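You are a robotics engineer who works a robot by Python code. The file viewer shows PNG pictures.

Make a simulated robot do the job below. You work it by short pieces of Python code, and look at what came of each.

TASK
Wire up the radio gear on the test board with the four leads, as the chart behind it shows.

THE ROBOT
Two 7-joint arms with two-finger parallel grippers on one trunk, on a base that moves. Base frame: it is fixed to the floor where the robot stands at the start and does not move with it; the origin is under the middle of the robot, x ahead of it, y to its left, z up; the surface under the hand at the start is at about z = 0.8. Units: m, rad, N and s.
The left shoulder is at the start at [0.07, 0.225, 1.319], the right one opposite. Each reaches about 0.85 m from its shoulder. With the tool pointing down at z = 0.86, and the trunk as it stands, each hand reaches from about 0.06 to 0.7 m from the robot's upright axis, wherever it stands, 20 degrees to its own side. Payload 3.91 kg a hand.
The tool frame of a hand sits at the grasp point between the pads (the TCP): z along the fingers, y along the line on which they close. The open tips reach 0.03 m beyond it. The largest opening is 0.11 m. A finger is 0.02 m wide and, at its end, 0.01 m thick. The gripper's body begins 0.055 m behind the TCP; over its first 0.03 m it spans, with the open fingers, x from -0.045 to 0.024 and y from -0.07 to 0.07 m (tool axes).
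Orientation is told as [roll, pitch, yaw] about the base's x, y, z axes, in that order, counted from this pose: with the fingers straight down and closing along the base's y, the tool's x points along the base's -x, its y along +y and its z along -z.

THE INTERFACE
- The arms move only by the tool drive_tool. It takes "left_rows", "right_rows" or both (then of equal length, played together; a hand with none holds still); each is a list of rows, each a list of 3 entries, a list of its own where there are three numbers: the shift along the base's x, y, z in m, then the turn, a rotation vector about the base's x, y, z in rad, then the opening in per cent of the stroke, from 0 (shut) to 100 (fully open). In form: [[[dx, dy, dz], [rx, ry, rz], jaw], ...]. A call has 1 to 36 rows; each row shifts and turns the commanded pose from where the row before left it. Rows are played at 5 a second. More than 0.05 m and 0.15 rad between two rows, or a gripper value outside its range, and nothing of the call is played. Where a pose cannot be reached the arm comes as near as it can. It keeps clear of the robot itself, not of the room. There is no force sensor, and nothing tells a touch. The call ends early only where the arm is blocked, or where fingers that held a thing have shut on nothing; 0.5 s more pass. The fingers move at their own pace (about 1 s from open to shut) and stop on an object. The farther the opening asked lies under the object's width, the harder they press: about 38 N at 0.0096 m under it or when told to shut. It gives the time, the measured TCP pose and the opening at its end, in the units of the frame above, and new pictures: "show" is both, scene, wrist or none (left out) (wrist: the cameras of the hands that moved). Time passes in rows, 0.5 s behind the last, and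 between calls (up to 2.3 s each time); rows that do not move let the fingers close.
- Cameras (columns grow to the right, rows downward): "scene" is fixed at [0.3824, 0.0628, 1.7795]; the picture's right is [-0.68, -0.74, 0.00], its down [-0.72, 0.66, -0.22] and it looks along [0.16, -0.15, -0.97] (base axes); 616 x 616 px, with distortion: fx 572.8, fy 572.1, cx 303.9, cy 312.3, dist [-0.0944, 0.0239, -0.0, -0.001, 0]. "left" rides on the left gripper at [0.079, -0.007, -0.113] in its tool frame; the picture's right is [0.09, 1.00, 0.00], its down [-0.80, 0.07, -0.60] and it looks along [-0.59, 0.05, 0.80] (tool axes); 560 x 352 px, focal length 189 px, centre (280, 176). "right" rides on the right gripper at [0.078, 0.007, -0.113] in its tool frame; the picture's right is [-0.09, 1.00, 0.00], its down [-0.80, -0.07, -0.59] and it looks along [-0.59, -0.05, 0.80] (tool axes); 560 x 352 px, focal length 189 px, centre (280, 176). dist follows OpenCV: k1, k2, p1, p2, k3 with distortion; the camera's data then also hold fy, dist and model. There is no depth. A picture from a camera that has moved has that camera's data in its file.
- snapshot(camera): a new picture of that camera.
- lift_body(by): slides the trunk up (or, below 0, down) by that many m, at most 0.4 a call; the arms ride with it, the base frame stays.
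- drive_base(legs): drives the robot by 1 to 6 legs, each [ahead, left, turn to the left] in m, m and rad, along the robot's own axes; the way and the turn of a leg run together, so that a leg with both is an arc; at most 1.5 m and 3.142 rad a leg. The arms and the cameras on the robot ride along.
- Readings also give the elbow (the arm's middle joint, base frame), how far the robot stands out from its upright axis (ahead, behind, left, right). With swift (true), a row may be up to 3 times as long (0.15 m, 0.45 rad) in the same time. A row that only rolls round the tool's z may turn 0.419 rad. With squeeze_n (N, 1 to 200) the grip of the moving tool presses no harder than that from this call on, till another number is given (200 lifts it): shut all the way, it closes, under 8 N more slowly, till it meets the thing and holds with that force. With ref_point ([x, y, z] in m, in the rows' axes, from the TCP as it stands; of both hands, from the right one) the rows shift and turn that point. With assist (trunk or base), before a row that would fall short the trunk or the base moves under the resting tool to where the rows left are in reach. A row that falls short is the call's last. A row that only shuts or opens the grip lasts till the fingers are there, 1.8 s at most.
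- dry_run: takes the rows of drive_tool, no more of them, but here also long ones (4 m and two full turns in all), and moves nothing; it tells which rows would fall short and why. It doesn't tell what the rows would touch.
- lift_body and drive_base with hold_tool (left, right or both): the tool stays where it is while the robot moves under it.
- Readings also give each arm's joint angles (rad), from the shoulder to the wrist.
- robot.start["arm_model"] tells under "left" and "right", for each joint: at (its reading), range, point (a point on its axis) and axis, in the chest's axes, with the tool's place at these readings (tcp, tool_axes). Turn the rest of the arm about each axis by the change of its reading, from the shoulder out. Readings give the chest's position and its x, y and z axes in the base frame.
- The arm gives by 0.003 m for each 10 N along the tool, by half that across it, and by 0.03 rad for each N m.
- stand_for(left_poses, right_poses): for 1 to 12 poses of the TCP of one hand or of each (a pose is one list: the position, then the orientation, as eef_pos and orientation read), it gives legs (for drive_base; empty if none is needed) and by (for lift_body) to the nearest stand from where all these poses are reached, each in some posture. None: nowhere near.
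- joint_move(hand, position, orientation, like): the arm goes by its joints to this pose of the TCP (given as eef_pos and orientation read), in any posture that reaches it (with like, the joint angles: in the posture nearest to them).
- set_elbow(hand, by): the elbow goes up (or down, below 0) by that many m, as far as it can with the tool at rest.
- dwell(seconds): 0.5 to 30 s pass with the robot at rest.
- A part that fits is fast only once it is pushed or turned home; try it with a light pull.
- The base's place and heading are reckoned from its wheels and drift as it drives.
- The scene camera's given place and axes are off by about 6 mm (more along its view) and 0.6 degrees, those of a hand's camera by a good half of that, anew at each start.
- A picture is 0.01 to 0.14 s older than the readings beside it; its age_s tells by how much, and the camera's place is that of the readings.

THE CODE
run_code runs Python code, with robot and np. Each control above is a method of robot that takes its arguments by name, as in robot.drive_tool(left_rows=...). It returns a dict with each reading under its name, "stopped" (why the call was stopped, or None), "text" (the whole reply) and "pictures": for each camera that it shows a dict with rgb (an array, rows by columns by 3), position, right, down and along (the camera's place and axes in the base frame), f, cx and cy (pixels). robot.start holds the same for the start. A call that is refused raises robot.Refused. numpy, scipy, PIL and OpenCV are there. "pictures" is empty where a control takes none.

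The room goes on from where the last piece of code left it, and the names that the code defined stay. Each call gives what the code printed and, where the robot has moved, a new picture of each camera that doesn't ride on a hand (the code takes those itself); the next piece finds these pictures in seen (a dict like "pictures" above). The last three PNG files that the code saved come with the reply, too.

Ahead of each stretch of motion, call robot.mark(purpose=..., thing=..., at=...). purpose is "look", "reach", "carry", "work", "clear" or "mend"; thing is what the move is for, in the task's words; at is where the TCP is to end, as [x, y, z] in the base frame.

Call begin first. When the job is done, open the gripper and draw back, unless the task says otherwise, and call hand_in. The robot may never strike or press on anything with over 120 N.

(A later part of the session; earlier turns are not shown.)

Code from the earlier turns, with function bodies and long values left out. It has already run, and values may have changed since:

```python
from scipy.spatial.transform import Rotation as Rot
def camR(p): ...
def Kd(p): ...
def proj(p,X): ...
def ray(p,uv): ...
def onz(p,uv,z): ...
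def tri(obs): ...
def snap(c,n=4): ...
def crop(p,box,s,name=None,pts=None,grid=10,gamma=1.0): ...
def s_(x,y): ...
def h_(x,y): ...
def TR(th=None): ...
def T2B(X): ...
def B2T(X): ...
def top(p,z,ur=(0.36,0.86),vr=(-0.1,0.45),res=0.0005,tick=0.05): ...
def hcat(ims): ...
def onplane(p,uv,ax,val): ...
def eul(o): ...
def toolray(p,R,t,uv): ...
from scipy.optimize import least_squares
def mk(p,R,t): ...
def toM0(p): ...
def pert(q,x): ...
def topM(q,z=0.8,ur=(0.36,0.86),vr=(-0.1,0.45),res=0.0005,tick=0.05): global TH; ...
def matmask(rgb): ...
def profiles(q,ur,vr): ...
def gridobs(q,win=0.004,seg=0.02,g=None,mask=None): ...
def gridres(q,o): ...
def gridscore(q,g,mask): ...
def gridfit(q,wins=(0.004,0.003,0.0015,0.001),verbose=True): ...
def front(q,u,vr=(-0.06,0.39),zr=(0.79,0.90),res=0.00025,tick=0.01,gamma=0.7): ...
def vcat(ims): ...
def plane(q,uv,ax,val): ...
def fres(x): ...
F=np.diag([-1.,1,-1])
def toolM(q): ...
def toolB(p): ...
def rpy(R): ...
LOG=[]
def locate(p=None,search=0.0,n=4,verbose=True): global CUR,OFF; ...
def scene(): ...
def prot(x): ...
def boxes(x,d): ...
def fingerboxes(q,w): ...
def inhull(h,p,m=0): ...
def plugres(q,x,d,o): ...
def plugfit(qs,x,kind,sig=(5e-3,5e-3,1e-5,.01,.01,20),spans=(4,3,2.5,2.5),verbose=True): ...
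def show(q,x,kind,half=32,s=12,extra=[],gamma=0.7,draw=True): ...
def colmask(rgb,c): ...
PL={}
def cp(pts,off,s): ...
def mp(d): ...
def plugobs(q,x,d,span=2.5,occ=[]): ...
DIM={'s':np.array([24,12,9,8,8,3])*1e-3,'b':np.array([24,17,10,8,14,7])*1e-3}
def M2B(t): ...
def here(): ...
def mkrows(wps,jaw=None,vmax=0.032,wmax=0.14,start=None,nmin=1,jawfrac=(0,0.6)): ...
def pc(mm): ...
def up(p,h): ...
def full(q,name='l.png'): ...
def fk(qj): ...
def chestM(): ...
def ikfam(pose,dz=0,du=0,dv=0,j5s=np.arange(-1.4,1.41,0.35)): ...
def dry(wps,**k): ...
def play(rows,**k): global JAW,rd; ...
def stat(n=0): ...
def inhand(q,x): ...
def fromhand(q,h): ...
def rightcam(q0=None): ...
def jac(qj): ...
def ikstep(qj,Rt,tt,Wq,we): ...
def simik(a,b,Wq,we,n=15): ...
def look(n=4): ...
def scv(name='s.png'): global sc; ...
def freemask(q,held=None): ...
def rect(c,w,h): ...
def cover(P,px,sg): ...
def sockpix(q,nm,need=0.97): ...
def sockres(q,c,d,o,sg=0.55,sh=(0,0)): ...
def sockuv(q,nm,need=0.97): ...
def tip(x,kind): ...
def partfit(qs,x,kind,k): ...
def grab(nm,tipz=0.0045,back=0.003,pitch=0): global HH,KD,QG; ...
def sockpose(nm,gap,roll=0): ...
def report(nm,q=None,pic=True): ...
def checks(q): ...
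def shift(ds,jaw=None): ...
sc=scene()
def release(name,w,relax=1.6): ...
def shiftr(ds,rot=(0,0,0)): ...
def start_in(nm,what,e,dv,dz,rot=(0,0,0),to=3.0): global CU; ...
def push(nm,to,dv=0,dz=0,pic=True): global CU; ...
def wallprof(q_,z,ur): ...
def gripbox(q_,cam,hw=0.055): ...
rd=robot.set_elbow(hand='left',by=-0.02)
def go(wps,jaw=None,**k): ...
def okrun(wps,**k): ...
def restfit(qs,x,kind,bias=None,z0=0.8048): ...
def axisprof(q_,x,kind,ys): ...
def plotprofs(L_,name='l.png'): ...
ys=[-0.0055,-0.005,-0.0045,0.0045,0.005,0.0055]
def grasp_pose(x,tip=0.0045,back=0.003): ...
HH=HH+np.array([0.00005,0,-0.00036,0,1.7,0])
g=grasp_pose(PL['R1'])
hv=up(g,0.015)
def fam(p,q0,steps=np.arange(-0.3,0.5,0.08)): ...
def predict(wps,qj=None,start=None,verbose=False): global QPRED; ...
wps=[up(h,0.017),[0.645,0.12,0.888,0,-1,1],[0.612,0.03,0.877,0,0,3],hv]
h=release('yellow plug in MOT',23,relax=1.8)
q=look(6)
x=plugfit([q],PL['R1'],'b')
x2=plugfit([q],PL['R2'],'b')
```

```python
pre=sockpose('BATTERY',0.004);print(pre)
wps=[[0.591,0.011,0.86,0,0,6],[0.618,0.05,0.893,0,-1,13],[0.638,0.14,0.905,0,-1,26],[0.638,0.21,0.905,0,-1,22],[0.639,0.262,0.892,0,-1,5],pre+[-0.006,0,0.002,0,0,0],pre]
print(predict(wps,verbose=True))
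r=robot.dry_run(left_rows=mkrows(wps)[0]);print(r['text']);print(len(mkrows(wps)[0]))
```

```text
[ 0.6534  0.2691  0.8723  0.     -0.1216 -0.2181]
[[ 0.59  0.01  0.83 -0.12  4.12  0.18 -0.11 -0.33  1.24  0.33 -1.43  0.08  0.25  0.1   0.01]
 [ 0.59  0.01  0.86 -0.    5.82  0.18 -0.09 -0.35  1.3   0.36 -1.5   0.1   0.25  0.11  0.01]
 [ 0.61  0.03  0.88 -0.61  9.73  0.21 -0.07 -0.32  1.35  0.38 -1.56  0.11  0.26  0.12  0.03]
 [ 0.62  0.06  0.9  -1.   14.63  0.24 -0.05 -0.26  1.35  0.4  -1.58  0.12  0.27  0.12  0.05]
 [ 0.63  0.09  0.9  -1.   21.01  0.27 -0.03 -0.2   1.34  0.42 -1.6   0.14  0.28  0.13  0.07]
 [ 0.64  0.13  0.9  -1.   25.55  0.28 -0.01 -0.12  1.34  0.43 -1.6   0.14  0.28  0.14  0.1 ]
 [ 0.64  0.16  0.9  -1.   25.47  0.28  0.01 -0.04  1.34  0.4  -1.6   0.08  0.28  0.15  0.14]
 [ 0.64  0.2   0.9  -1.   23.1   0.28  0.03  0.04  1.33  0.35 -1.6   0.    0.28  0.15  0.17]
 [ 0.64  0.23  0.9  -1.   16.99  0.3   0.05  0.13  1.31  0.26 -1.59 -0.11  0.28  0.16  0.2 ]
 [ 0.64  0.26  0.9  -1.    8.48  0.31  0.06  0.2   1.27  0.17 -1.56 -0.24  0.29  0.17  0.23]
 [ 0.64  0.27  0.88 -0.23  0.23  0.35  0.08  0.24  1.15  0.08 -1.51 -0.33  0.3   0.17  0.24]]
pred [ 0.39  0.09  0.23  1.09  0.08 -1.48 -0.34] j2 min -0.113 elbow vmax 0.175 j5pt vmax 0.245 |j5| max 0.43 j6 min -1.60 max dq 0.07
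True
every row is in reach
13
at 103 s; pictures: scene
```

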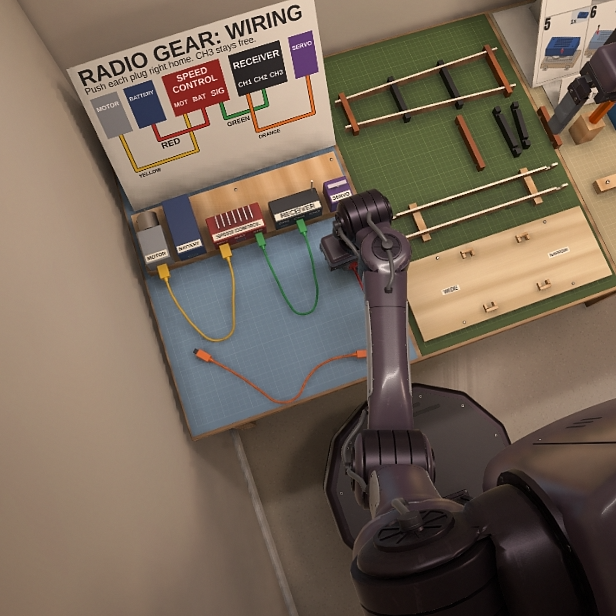

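```python
wps=[[0.591,0.011,0.86,0,0,6],[0.618,0.05,0.893,0,-2,13],[0.638,0.14,0.905,0,-3,26],[0.638,0.21,0.905,0,-3,22],[0.639,0.262,0.892,0,-1,5],pre+[-0.006,0,0.002,0,0,0],pre]
okrun(wps,vmax=0.027)
robot.mark(purpose='carry',thing='red plug to BATTERY',at=M2B(pre))
go(wps,vmax=0.027)
q=look(6);e=report('BATTERY');full(q)
checks(q)
```

```text
pred [ 0.39  0.09  0.23  1.09  0.08 -1.48 -0.33] j2 min -0.113 elbow vmax 0.175 j5pt vmax 0.245 |j5| max 0.44 j6 min -1.58 max dq 0.06
pred [ 0.39  0.09  0.23  1.09  0.08 -1.48 -0.33] j2 min -0.113 elbow vmax 0.175 j5pt vmax 0.245 |j5| max 0.44 j6 min -1.58 max dq 0.06
rows 15 t 107.4 M~ [653.  266.3 873.4] w 0.0159 elbow [0.303 0.174 1.11 ] j5pt [0.577 0.243 1.07 ] q [0.367, 0.084, 0.227, 1.127, 0.093, -1.496, -0.342] chest 1.3784
tool M [653.74 268.65 873.46] rpy [ 0.19 -0.12 -0.28] | read rpy [ 0.19 -0.3   0.03] OFF [ -2.36 -12.58   3.42]
tip-socket mm [-3.62 -0.37  1.17] plug rpy [ 0.19 -0.   -0.07]
   MOTOR [ 0.98 -1.03]   MOT [-1.6  -0.78]   BAT [-0.03 -0.06]   SIG [-0.85  1.66]   CH1 [-0.06 -0.2 ]   CH2 [-2.71  1.6 ]
at 108 s; pictures: scene, r.png, l.png
```

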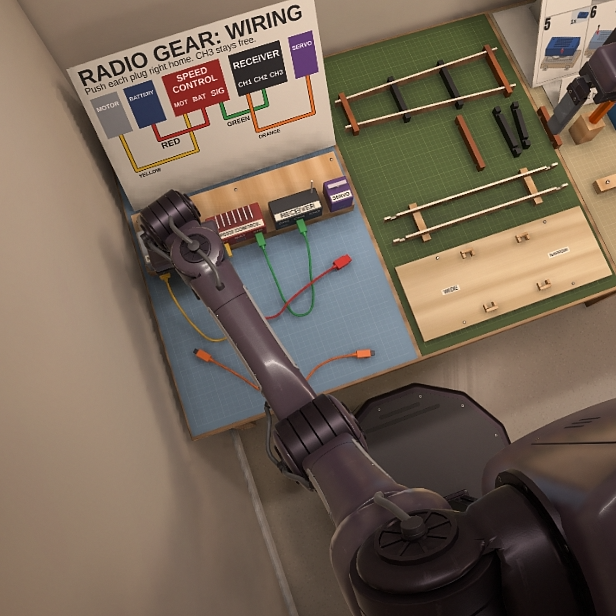

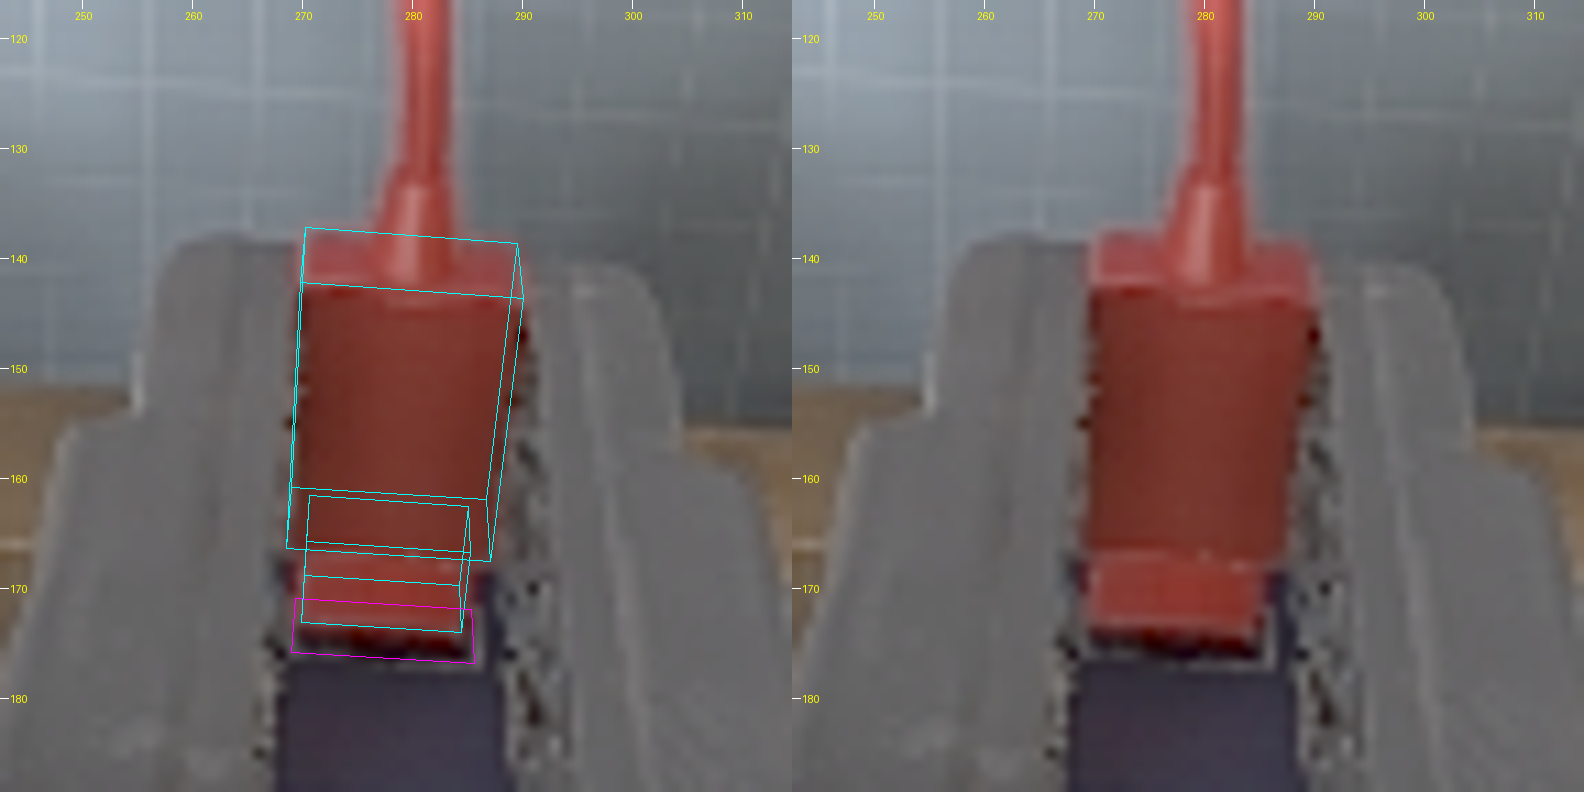

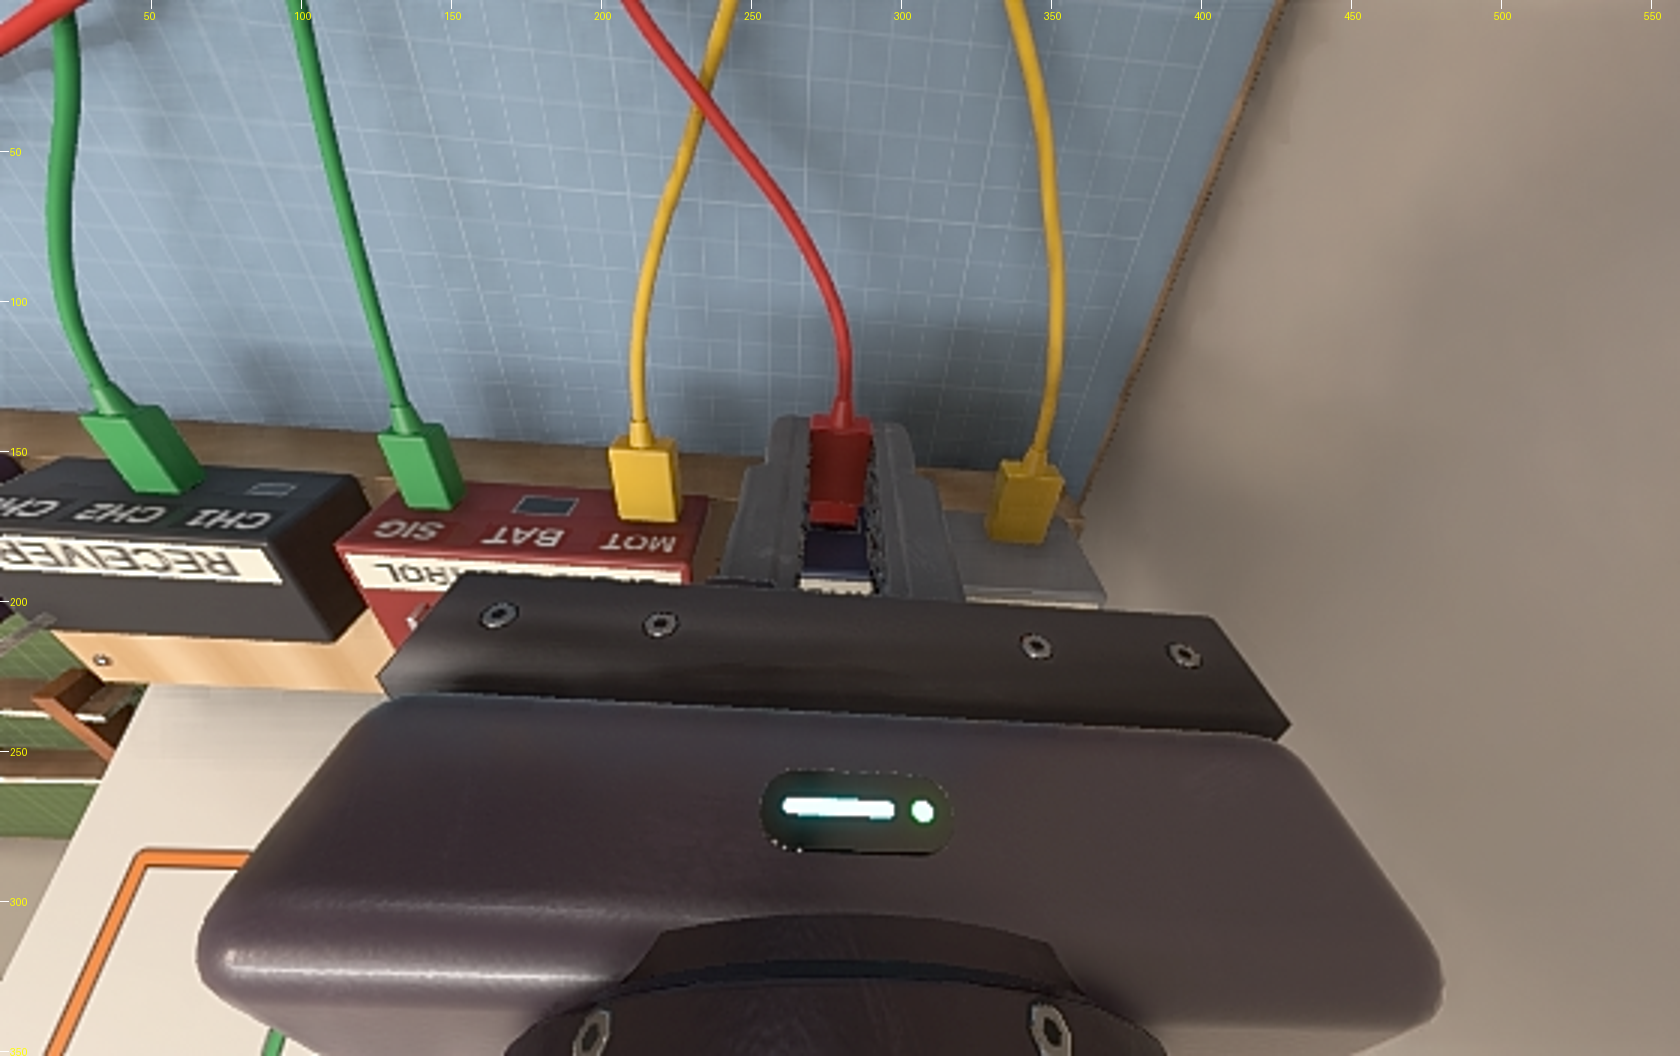

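```python
e=start_in('BATTERY','red plug into BATTERY',e,0.4,-0.9)
```

```text
rows 5 t 108.8 M~ [659.7 268.3 871.1] w 0.0159 elbow [0.31  0.175 1.114] j5pt [0.584 0.243 1.07 ] q [0.398, 0.089, 0.223, 1.077, 0.091, -1.482, -0.339] chest 1.3779
tool M [659.47 269.1  871.97] rpy [ 0.14  0.08 -0.29] | read rpy [ 0.24 -0.07 -0.15] OFF [ -1.77 -11.47   3.24]
tip-socket mm [ 2.01  0.05 -0.4 ] plug rpy [ 0.14  0.2  -0.08]
at 109 s; pictures: scene, r.png
```

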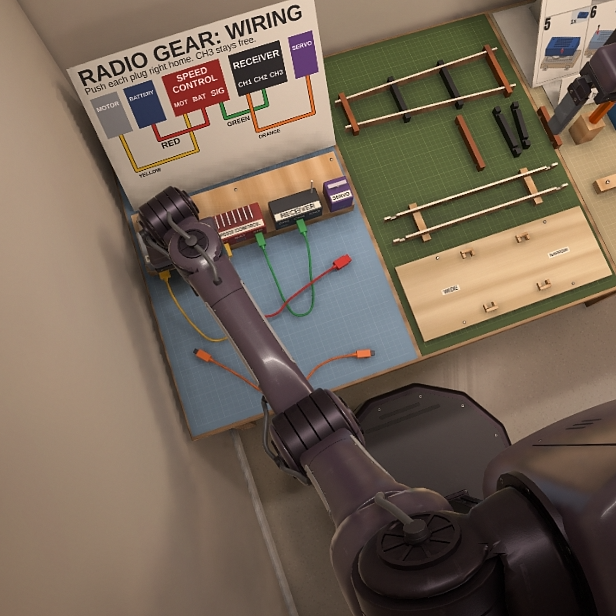

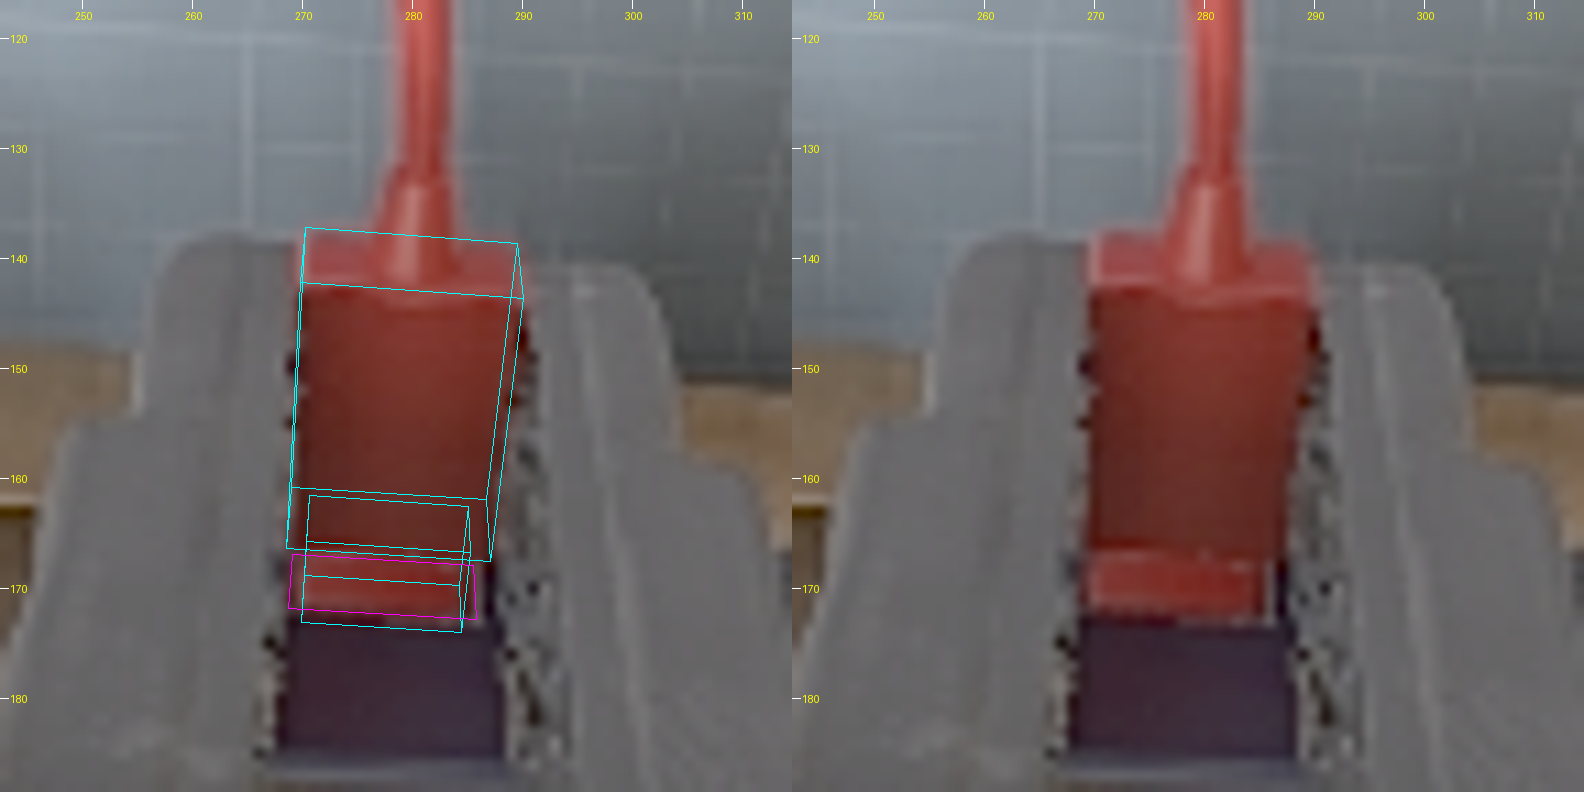

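```python
e=push('BATTERY',17.2)
if e[0]>0.0080: e=push('BATTERY',6.3)
scv()
```

```text
rows 8 t 110.8 M~ [666.  268.1 871.5] w 0.0159 elbow [0.323 0.179 1.123] j5pt [0.596 0.245 1.072] q [0.456, 0.101, 0.209, 0.991, 0.093, -1.475, -0.33] chest 1.3775
tool M [666.26 269.37 872.25] rpy [ 0.04  1.13 -0.09] | read rpy [0.11 1.   0.14] OFF [ -1.89 -11.57   3.58]
tip-socket mm [ 8.25  0.35 -0.53] plug rpy [0.04 1.26 0.12]
rows 5 t 112.0 M~ [666.1 269.  871.4] w 0.0159 elbow [0.316 0.175 1.116] j5pt [0.59  0.242 1.07 ] q [0.41, 0.091, 0.22, 1.061, 0.091, -1.471, -0.335] chest 1.3782
tool M [665.47 269.29 871.94] rpy [ 0.25 -0.23 -0.19] | read rpy [ 0.24 -0.44 -0.04] OFF [ -2.61 -11.6    3.41]
tip-socket mm [ 8.16  0.34 -0.3 ] plug rpy [ 0.25 -0.11  0.03]
at 112 s; pictures: scene, r.png, s.png
```

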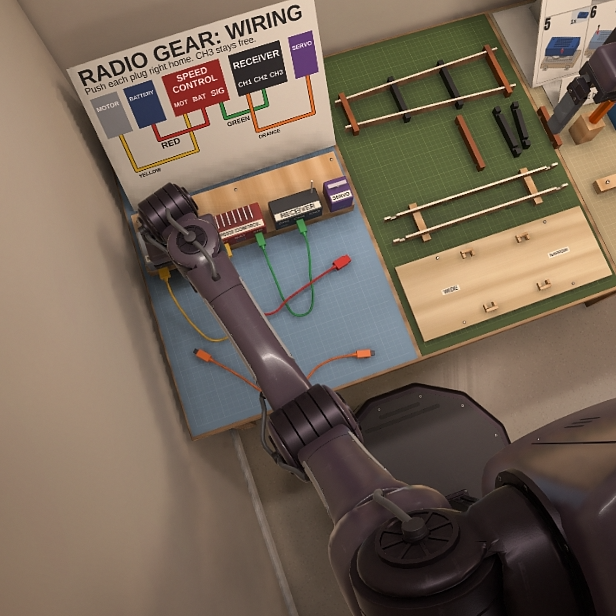

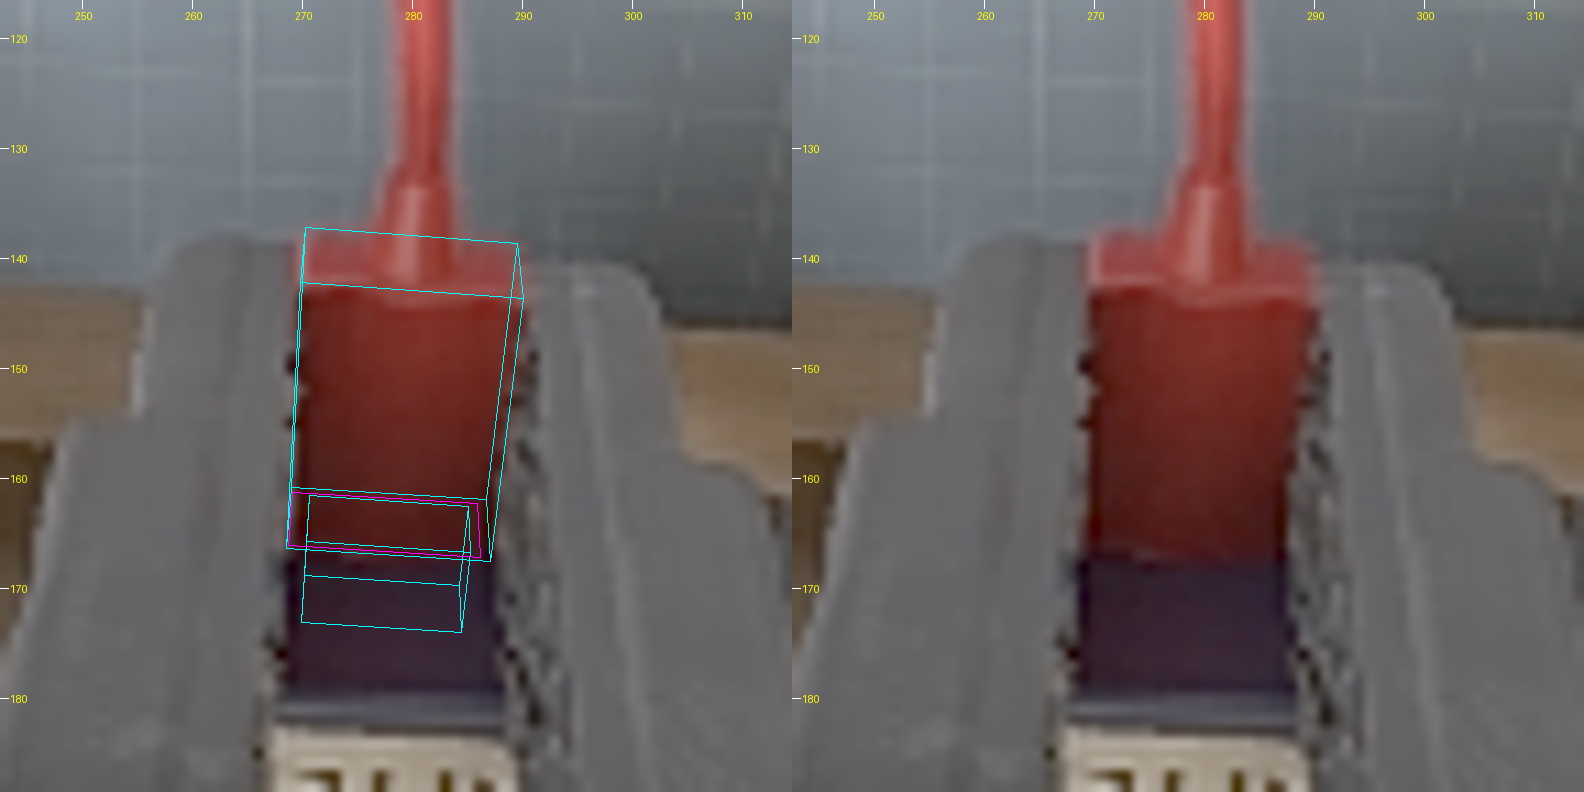

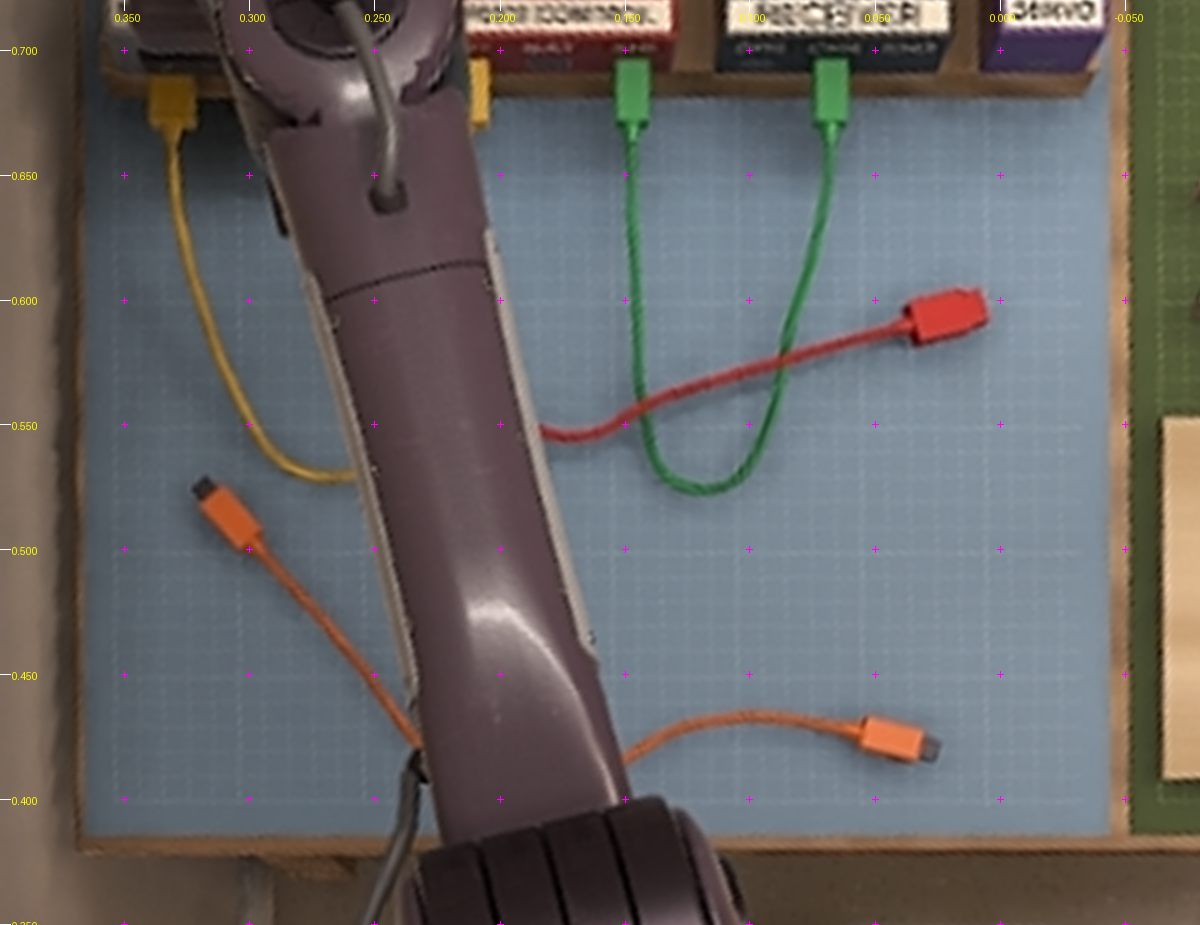

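```python
x=plugfit([sc],[0.593,0.026,0.8048,0,0,-77],'b');PL['R2']=x
hcat([show(sc,x,'b',half=20,s=18),show(sc,x,'b',half=20,s=18,draw=False)]).save('r.png')
g=grasp_pose(x);hv=up(g,0.017);print(g)
h=here()
wps=[up(h,0.018),[0.645,0.17,0.889,0,0,-25],[0.615,0.07,0.884,0,0,-60],up(hv,0.015)+[0.002,0.004,0,0,0,3],hv]
print(predict(wps,verbose=True))
r=robot.dry_run(left_rows=mkrows(wps)[0]);print(r['text'])
print(mkrows(wps)[1].round(3))
```

```text
plug [593.08  26.14 804.8 ] [  0.     0.   -76.31] n 27 rms 0.18 mean -0.15
[  0.5924   0.0291   0.8345   0.       0.     -76.31  ]
[[  0.67   0.27   0.87  -0.23  -0.19   0.43   0.1    0.22   1.03   0.09  -1.46  -0.33   0.32   0.18   0.24]
 [  0.66   0.26   0.89  -0.21  -1.76   0.41   0.09   0.21   1.1    0.09  -1.52  -0.34   0.32   0.17   0.24]
 [  0.66   0.23   0.89  -0.11 -10.03   0.36   0.06   0.15   1.18   0.04  -1.54  -0.39   0.3    0.16   0.21]
 [  0.65   0.19   0.89  -0.03 -18.46   0.32   0.03   0.1    1.23  -0.    -1.56  -0.43   0.29   0.16   0.19]
 [  0.64   0.16   0.89  -0.   -26.9    0.29   0.01   0.05   1.27  -0.05  -1.57  -0.47   0.28   0.15   0.16]
 [  0.64   0.14   0.89   0.   -35.34   0.27   0.     0.     1.3   -0.1   -1.57  -0.52   0.28   0.14   0.14]
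 [  0.63   0.11   0.89   0.   -43.78   0.25  -0.01  -0.04   1.32  -0.15  -1.57  -0.58   0.27   0.14   0.13]
 [  0.62   0.09   0.89   0.   -52.22   0.23  -0.02  -0.08   1.34  -0.2   -1.58  -0.63   0.27   0.14   0.11]
 [  0.61   0.07   0.88   0.   -60.65   0.22  -0.03  -0.13   1.36  -0.25  -1.57  -0.68   0.26   0.13   0.1 ]
 [  0.6    0.04   0.88   0.   -69.09   0.19  -0.03  -0.19   1.36  -0.3   -1.55  -0.72   0.25   0.13   0.08]
 [  0.59   0.03   0.85   0.   -75.87   0.19  -0.02  -0.23   1.31  -0.33  -1.49  -0.76   0.25   0.13   0.07]]
pred [ 0.19 -0.02 -0.24  1.3  -0.34 -1.49 -0.76] j2 min -0.031 elbow vmax 0.177 j5pt vmax 0.244 |j5| max 0.34 j6 min -1.58 max dq 0.03
True
every row is in reach
[[  0.665   0.269   0.872   0.25   -0.23   -0.193]
 [  0.665   0.269   0.881   0.25   -0.23   -0.197]
 [  0.662   0.254   0.89    0.198  -0.182  -3.853]
 [  0.657   0.224   0.89    0.108  -0.1   -10.899]
 [  0.651   0.195   0.889   0.035  -0.032 -18.222]
 [  0.644   0.168   0.889   0.001  -0.001 -25.72 ]
 [  0.638   0.144   0.888   0.      0.    -33.219]
 [  0.633   0.123   0.888   0.      0.    -40.717]
 [  0.627   0.102   0.887   0.      0.    -48.216]
 [  0.62    0.082   0.885   0.      0.    -55.714]
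 [  0.61    0.06    0.882   0.      0.    -63.213]
 [  0.598   0.039   0.872   0.      0.    -70.711]
 [  0.593   0.031   0.858   0.      0.    -75.084]
 [  0.592   0.029   0.852   0.      0.    -76.31 ]]
at 112 s; pictures: scene, r.png
```

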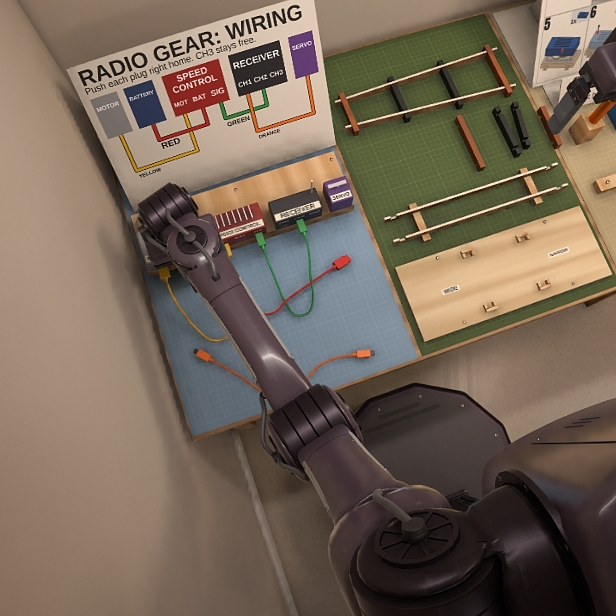

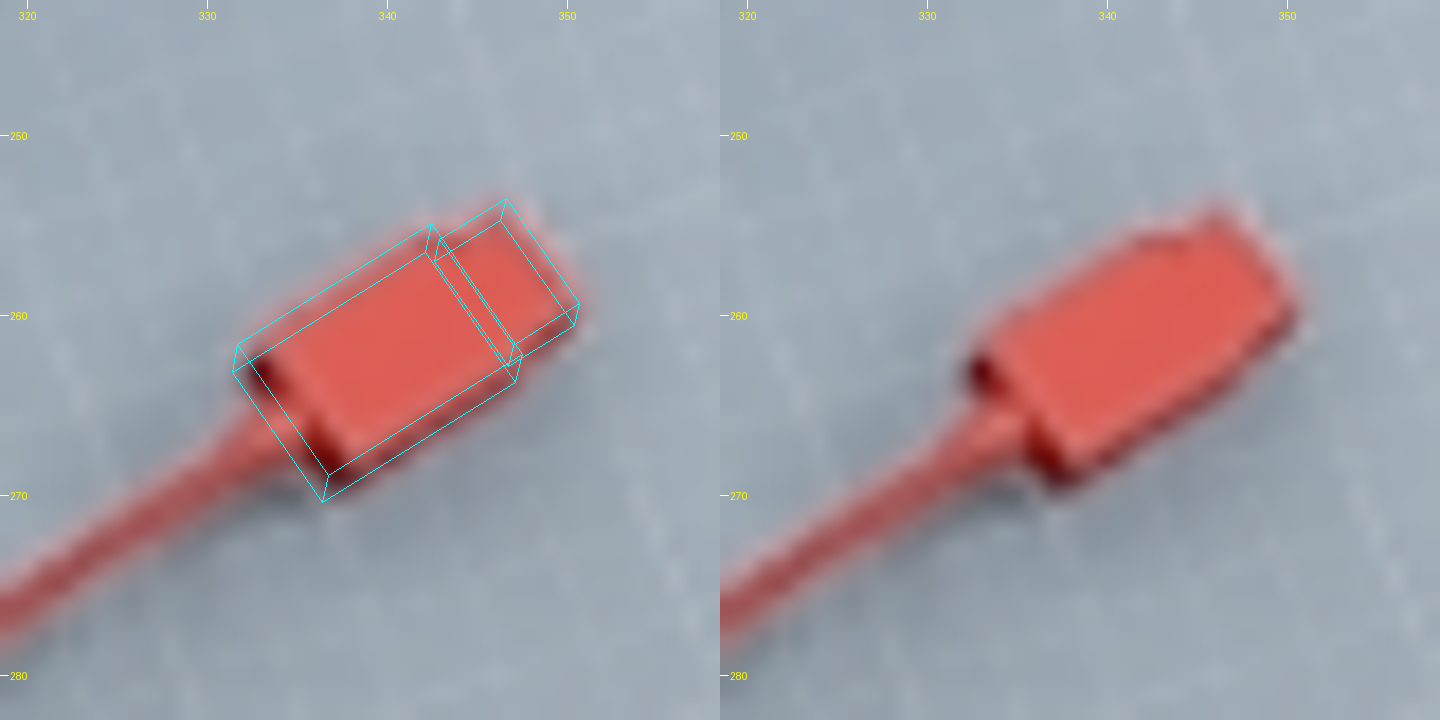

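```python
REFB3=(QG,HH.copy())
xt=x.copy();xt[4]=7;xt[2]=0.8062
g=grasp_pose(xt);hv=up(g,0.017)
wps=[up(h,0.018),[0.645,0.17,0.889,0,0,-25],[0.615,0.07,0.884,0,4,-60],up(hv,0.015)+[0.002,0.004,0,0,0,3],hv]
okrun(wps)
h=release('red plug in BATTERY',24,relax=1.8)
robot.mark(purpose='reach',thing='red lead, plug for BAT',at=M2B(g))
go(wps,jaw=pc(26),jawfrac=(0.3,0.7))
q=look(8);sc=scene();full(q)
print(DIM)
x=plugfit([q,sc],xt,'b',sig=(5e-3,5e-3,5e-3,5,15,20))
hcat([show(q,x,'b',half=28,s=14),show(q,x,'b',half=28,s=14,draw=False)]).save('r.png')
```

```text
pred [ 0.26  0.02 -0.37  1.24 -0.29 -1.55 -0.69] j2 min -0.003 elbow vmax 0.177 j5pt vmax 0.244 |j5| max 0.29 j6 min -1.62 max dq 0.04
rows 2 t 113.2 M~ [666.2 268.9 871.2] w 0.0239 elbow [0.316 0.176 1.117] j5pt [0.589 0.243 1.07 ] q [0.415, 0.093, 0.22, 1.052, 0.091, -1.468, -0.333] chest 1.3783
pred [ 0.26  0.02 -0.37  1.24 -0.29 -1.54 -0.69] j2 min -0.003 elbow vmax 0.177 j5pt vmax 0.244 |j5| max 0.29 j6 min -1.62 max dq 0.04
rows 13 t 116.9 M~ [593.3  26.4 853. ] w 0.027 elbow [0.27  0.144 1.096] j5pt [0.536 0.049 1.052] q [0.251, 0.021, -0.377, 1.257, -0.309, -1.553, -0.67] chest 1.3785
tool M [594.22  27.74 852.27] rpy [ -0.27   7.34 -76.37] | read rpy [ -0.14   7.18 -76.21] OFF [ -3.2  -10.49   3.7 ]
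{'s': array([0.0235, 0.0123, 0.009 , 0.008 , 0.0078, 0.0027]), 'b': array([0.0234, 0.0163, 0.0092, 0.008 , 0.0132, 0.0069])}
plug [591.69  26.9  810.96] [ -0.62  15.56 -73.4 ] n 63 rms 0.06 mean 0.01
at 117 s; pictures: scene, l.png, r.png
```

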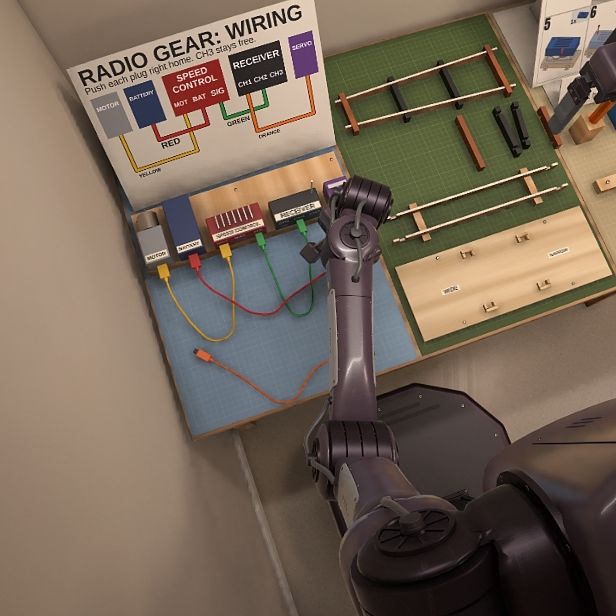

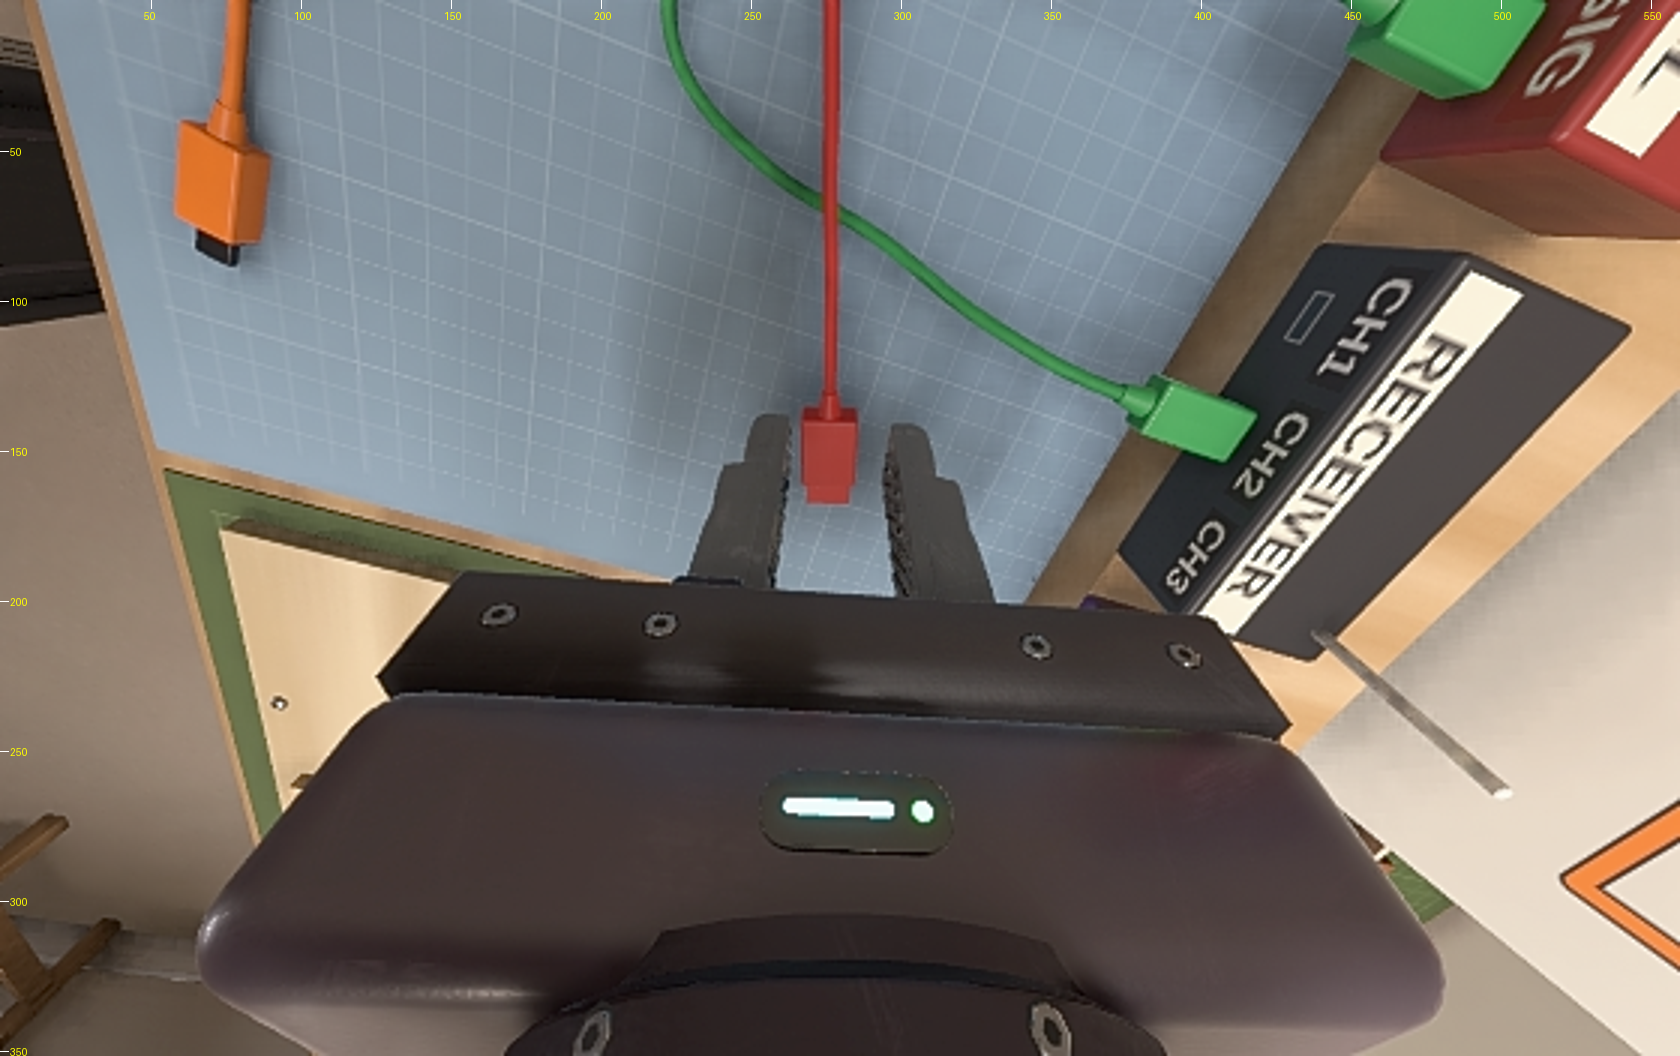

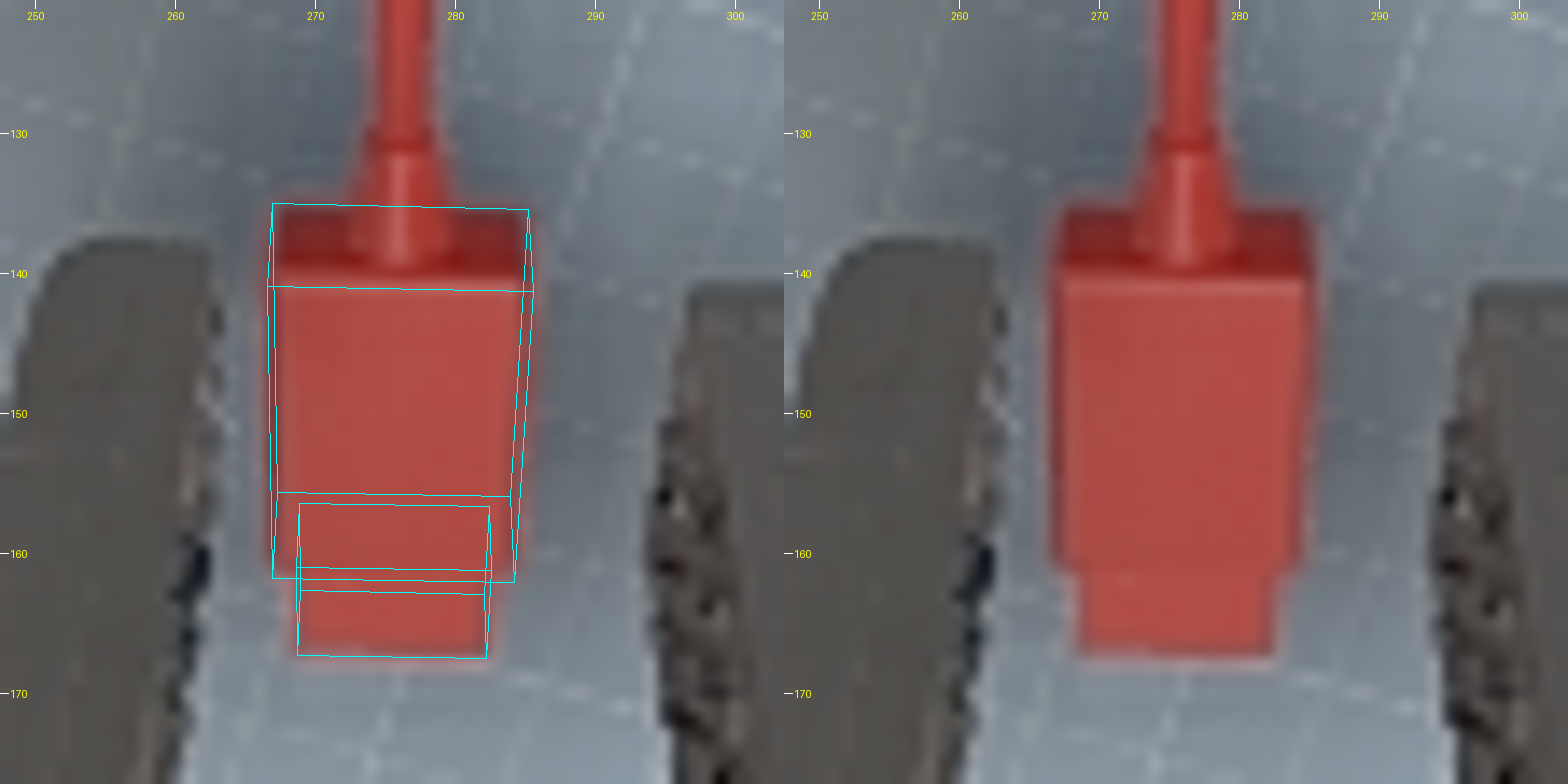

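```python
qR1=[l for l in LOG if abs(l['tool'][1][1]-0.00616)<2e-5 and abs(l['tool'][1][2]-0.85187)<2e-5][0]
def zrest(p,kind):
    d=DIM[kind];t=np.radians(p)
    return 0.8002+max(d[0]/2*abs(np.sin(t))+d[2]/2*np.cos(t),(d[0]/2+d[3])*np.sin(t)+d[5]/2*np.cos(t))
def restfit2(qs,x,kind,bias=None,zfix=None):
    d=DIM[kind];x=np.array(x)
    def mkx(y): return np.array([y[0]*1e-3,y[1]*1e-3,zrest(y[3],kind) if zfix is None else zfix,0,y[3],y[2]])
    y=np.r_[x[0]*1e3,x[1]*1e3,x[5],x[4]+0.01,0.]
    for it in range(4):
        os=[plugobs(q_,mkx(y),d,2.2,fingerboxes(q_,q_['w']) if 'w' in q_ else []) for q_ in qs]
        r=least_squares(lambda y:np.concatenate([plugres(q_,mkx(y),d,o)-y[4] for q_,o in zip(qs,os)]+[[0 if bias is None else 30*(y[4]-bias)]]),y,loss='soft_l1',f_scale=.2);y=r.x
    print('rest',y.round(2),'z %.4f'%mkx(y)[2],'sd %.2f'%r.fun.std());return mkx(y)
xa=restfit2([qR1],PL['R1'],'b',zfix=0.8048)
plugfit([qR1],PL['R1'],'b',sig=(5e-3,5e-3,5e-3,5,15,20))
x0=x+[-0.0003,-0.001,0,0,0,0]
xb=restfit2([q],x0,'b')
plotprofs([axisprof(qR1,PL['R1'],'b',ys),axisprof(q,xb,'b',ys)])
hcat([show(qR1,PL['R1'],'b',half=24,s=16),show(q,xb,'b',half=24,s=16)]).save('r.png')
```

```text
rest [589.99   6.88   4.15   3.01   0.15] z 0.8048 sd 0.08
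plug [588.91   6.69 806.81] [-2.33  2.8   4.13] n 62 rms 0.07 mean 0.01
rest [591.95  26.05 -73.32  15.16   0.12] z 0.8087 sd 0.05
at 117 s; pictures: l.png, r.png
```

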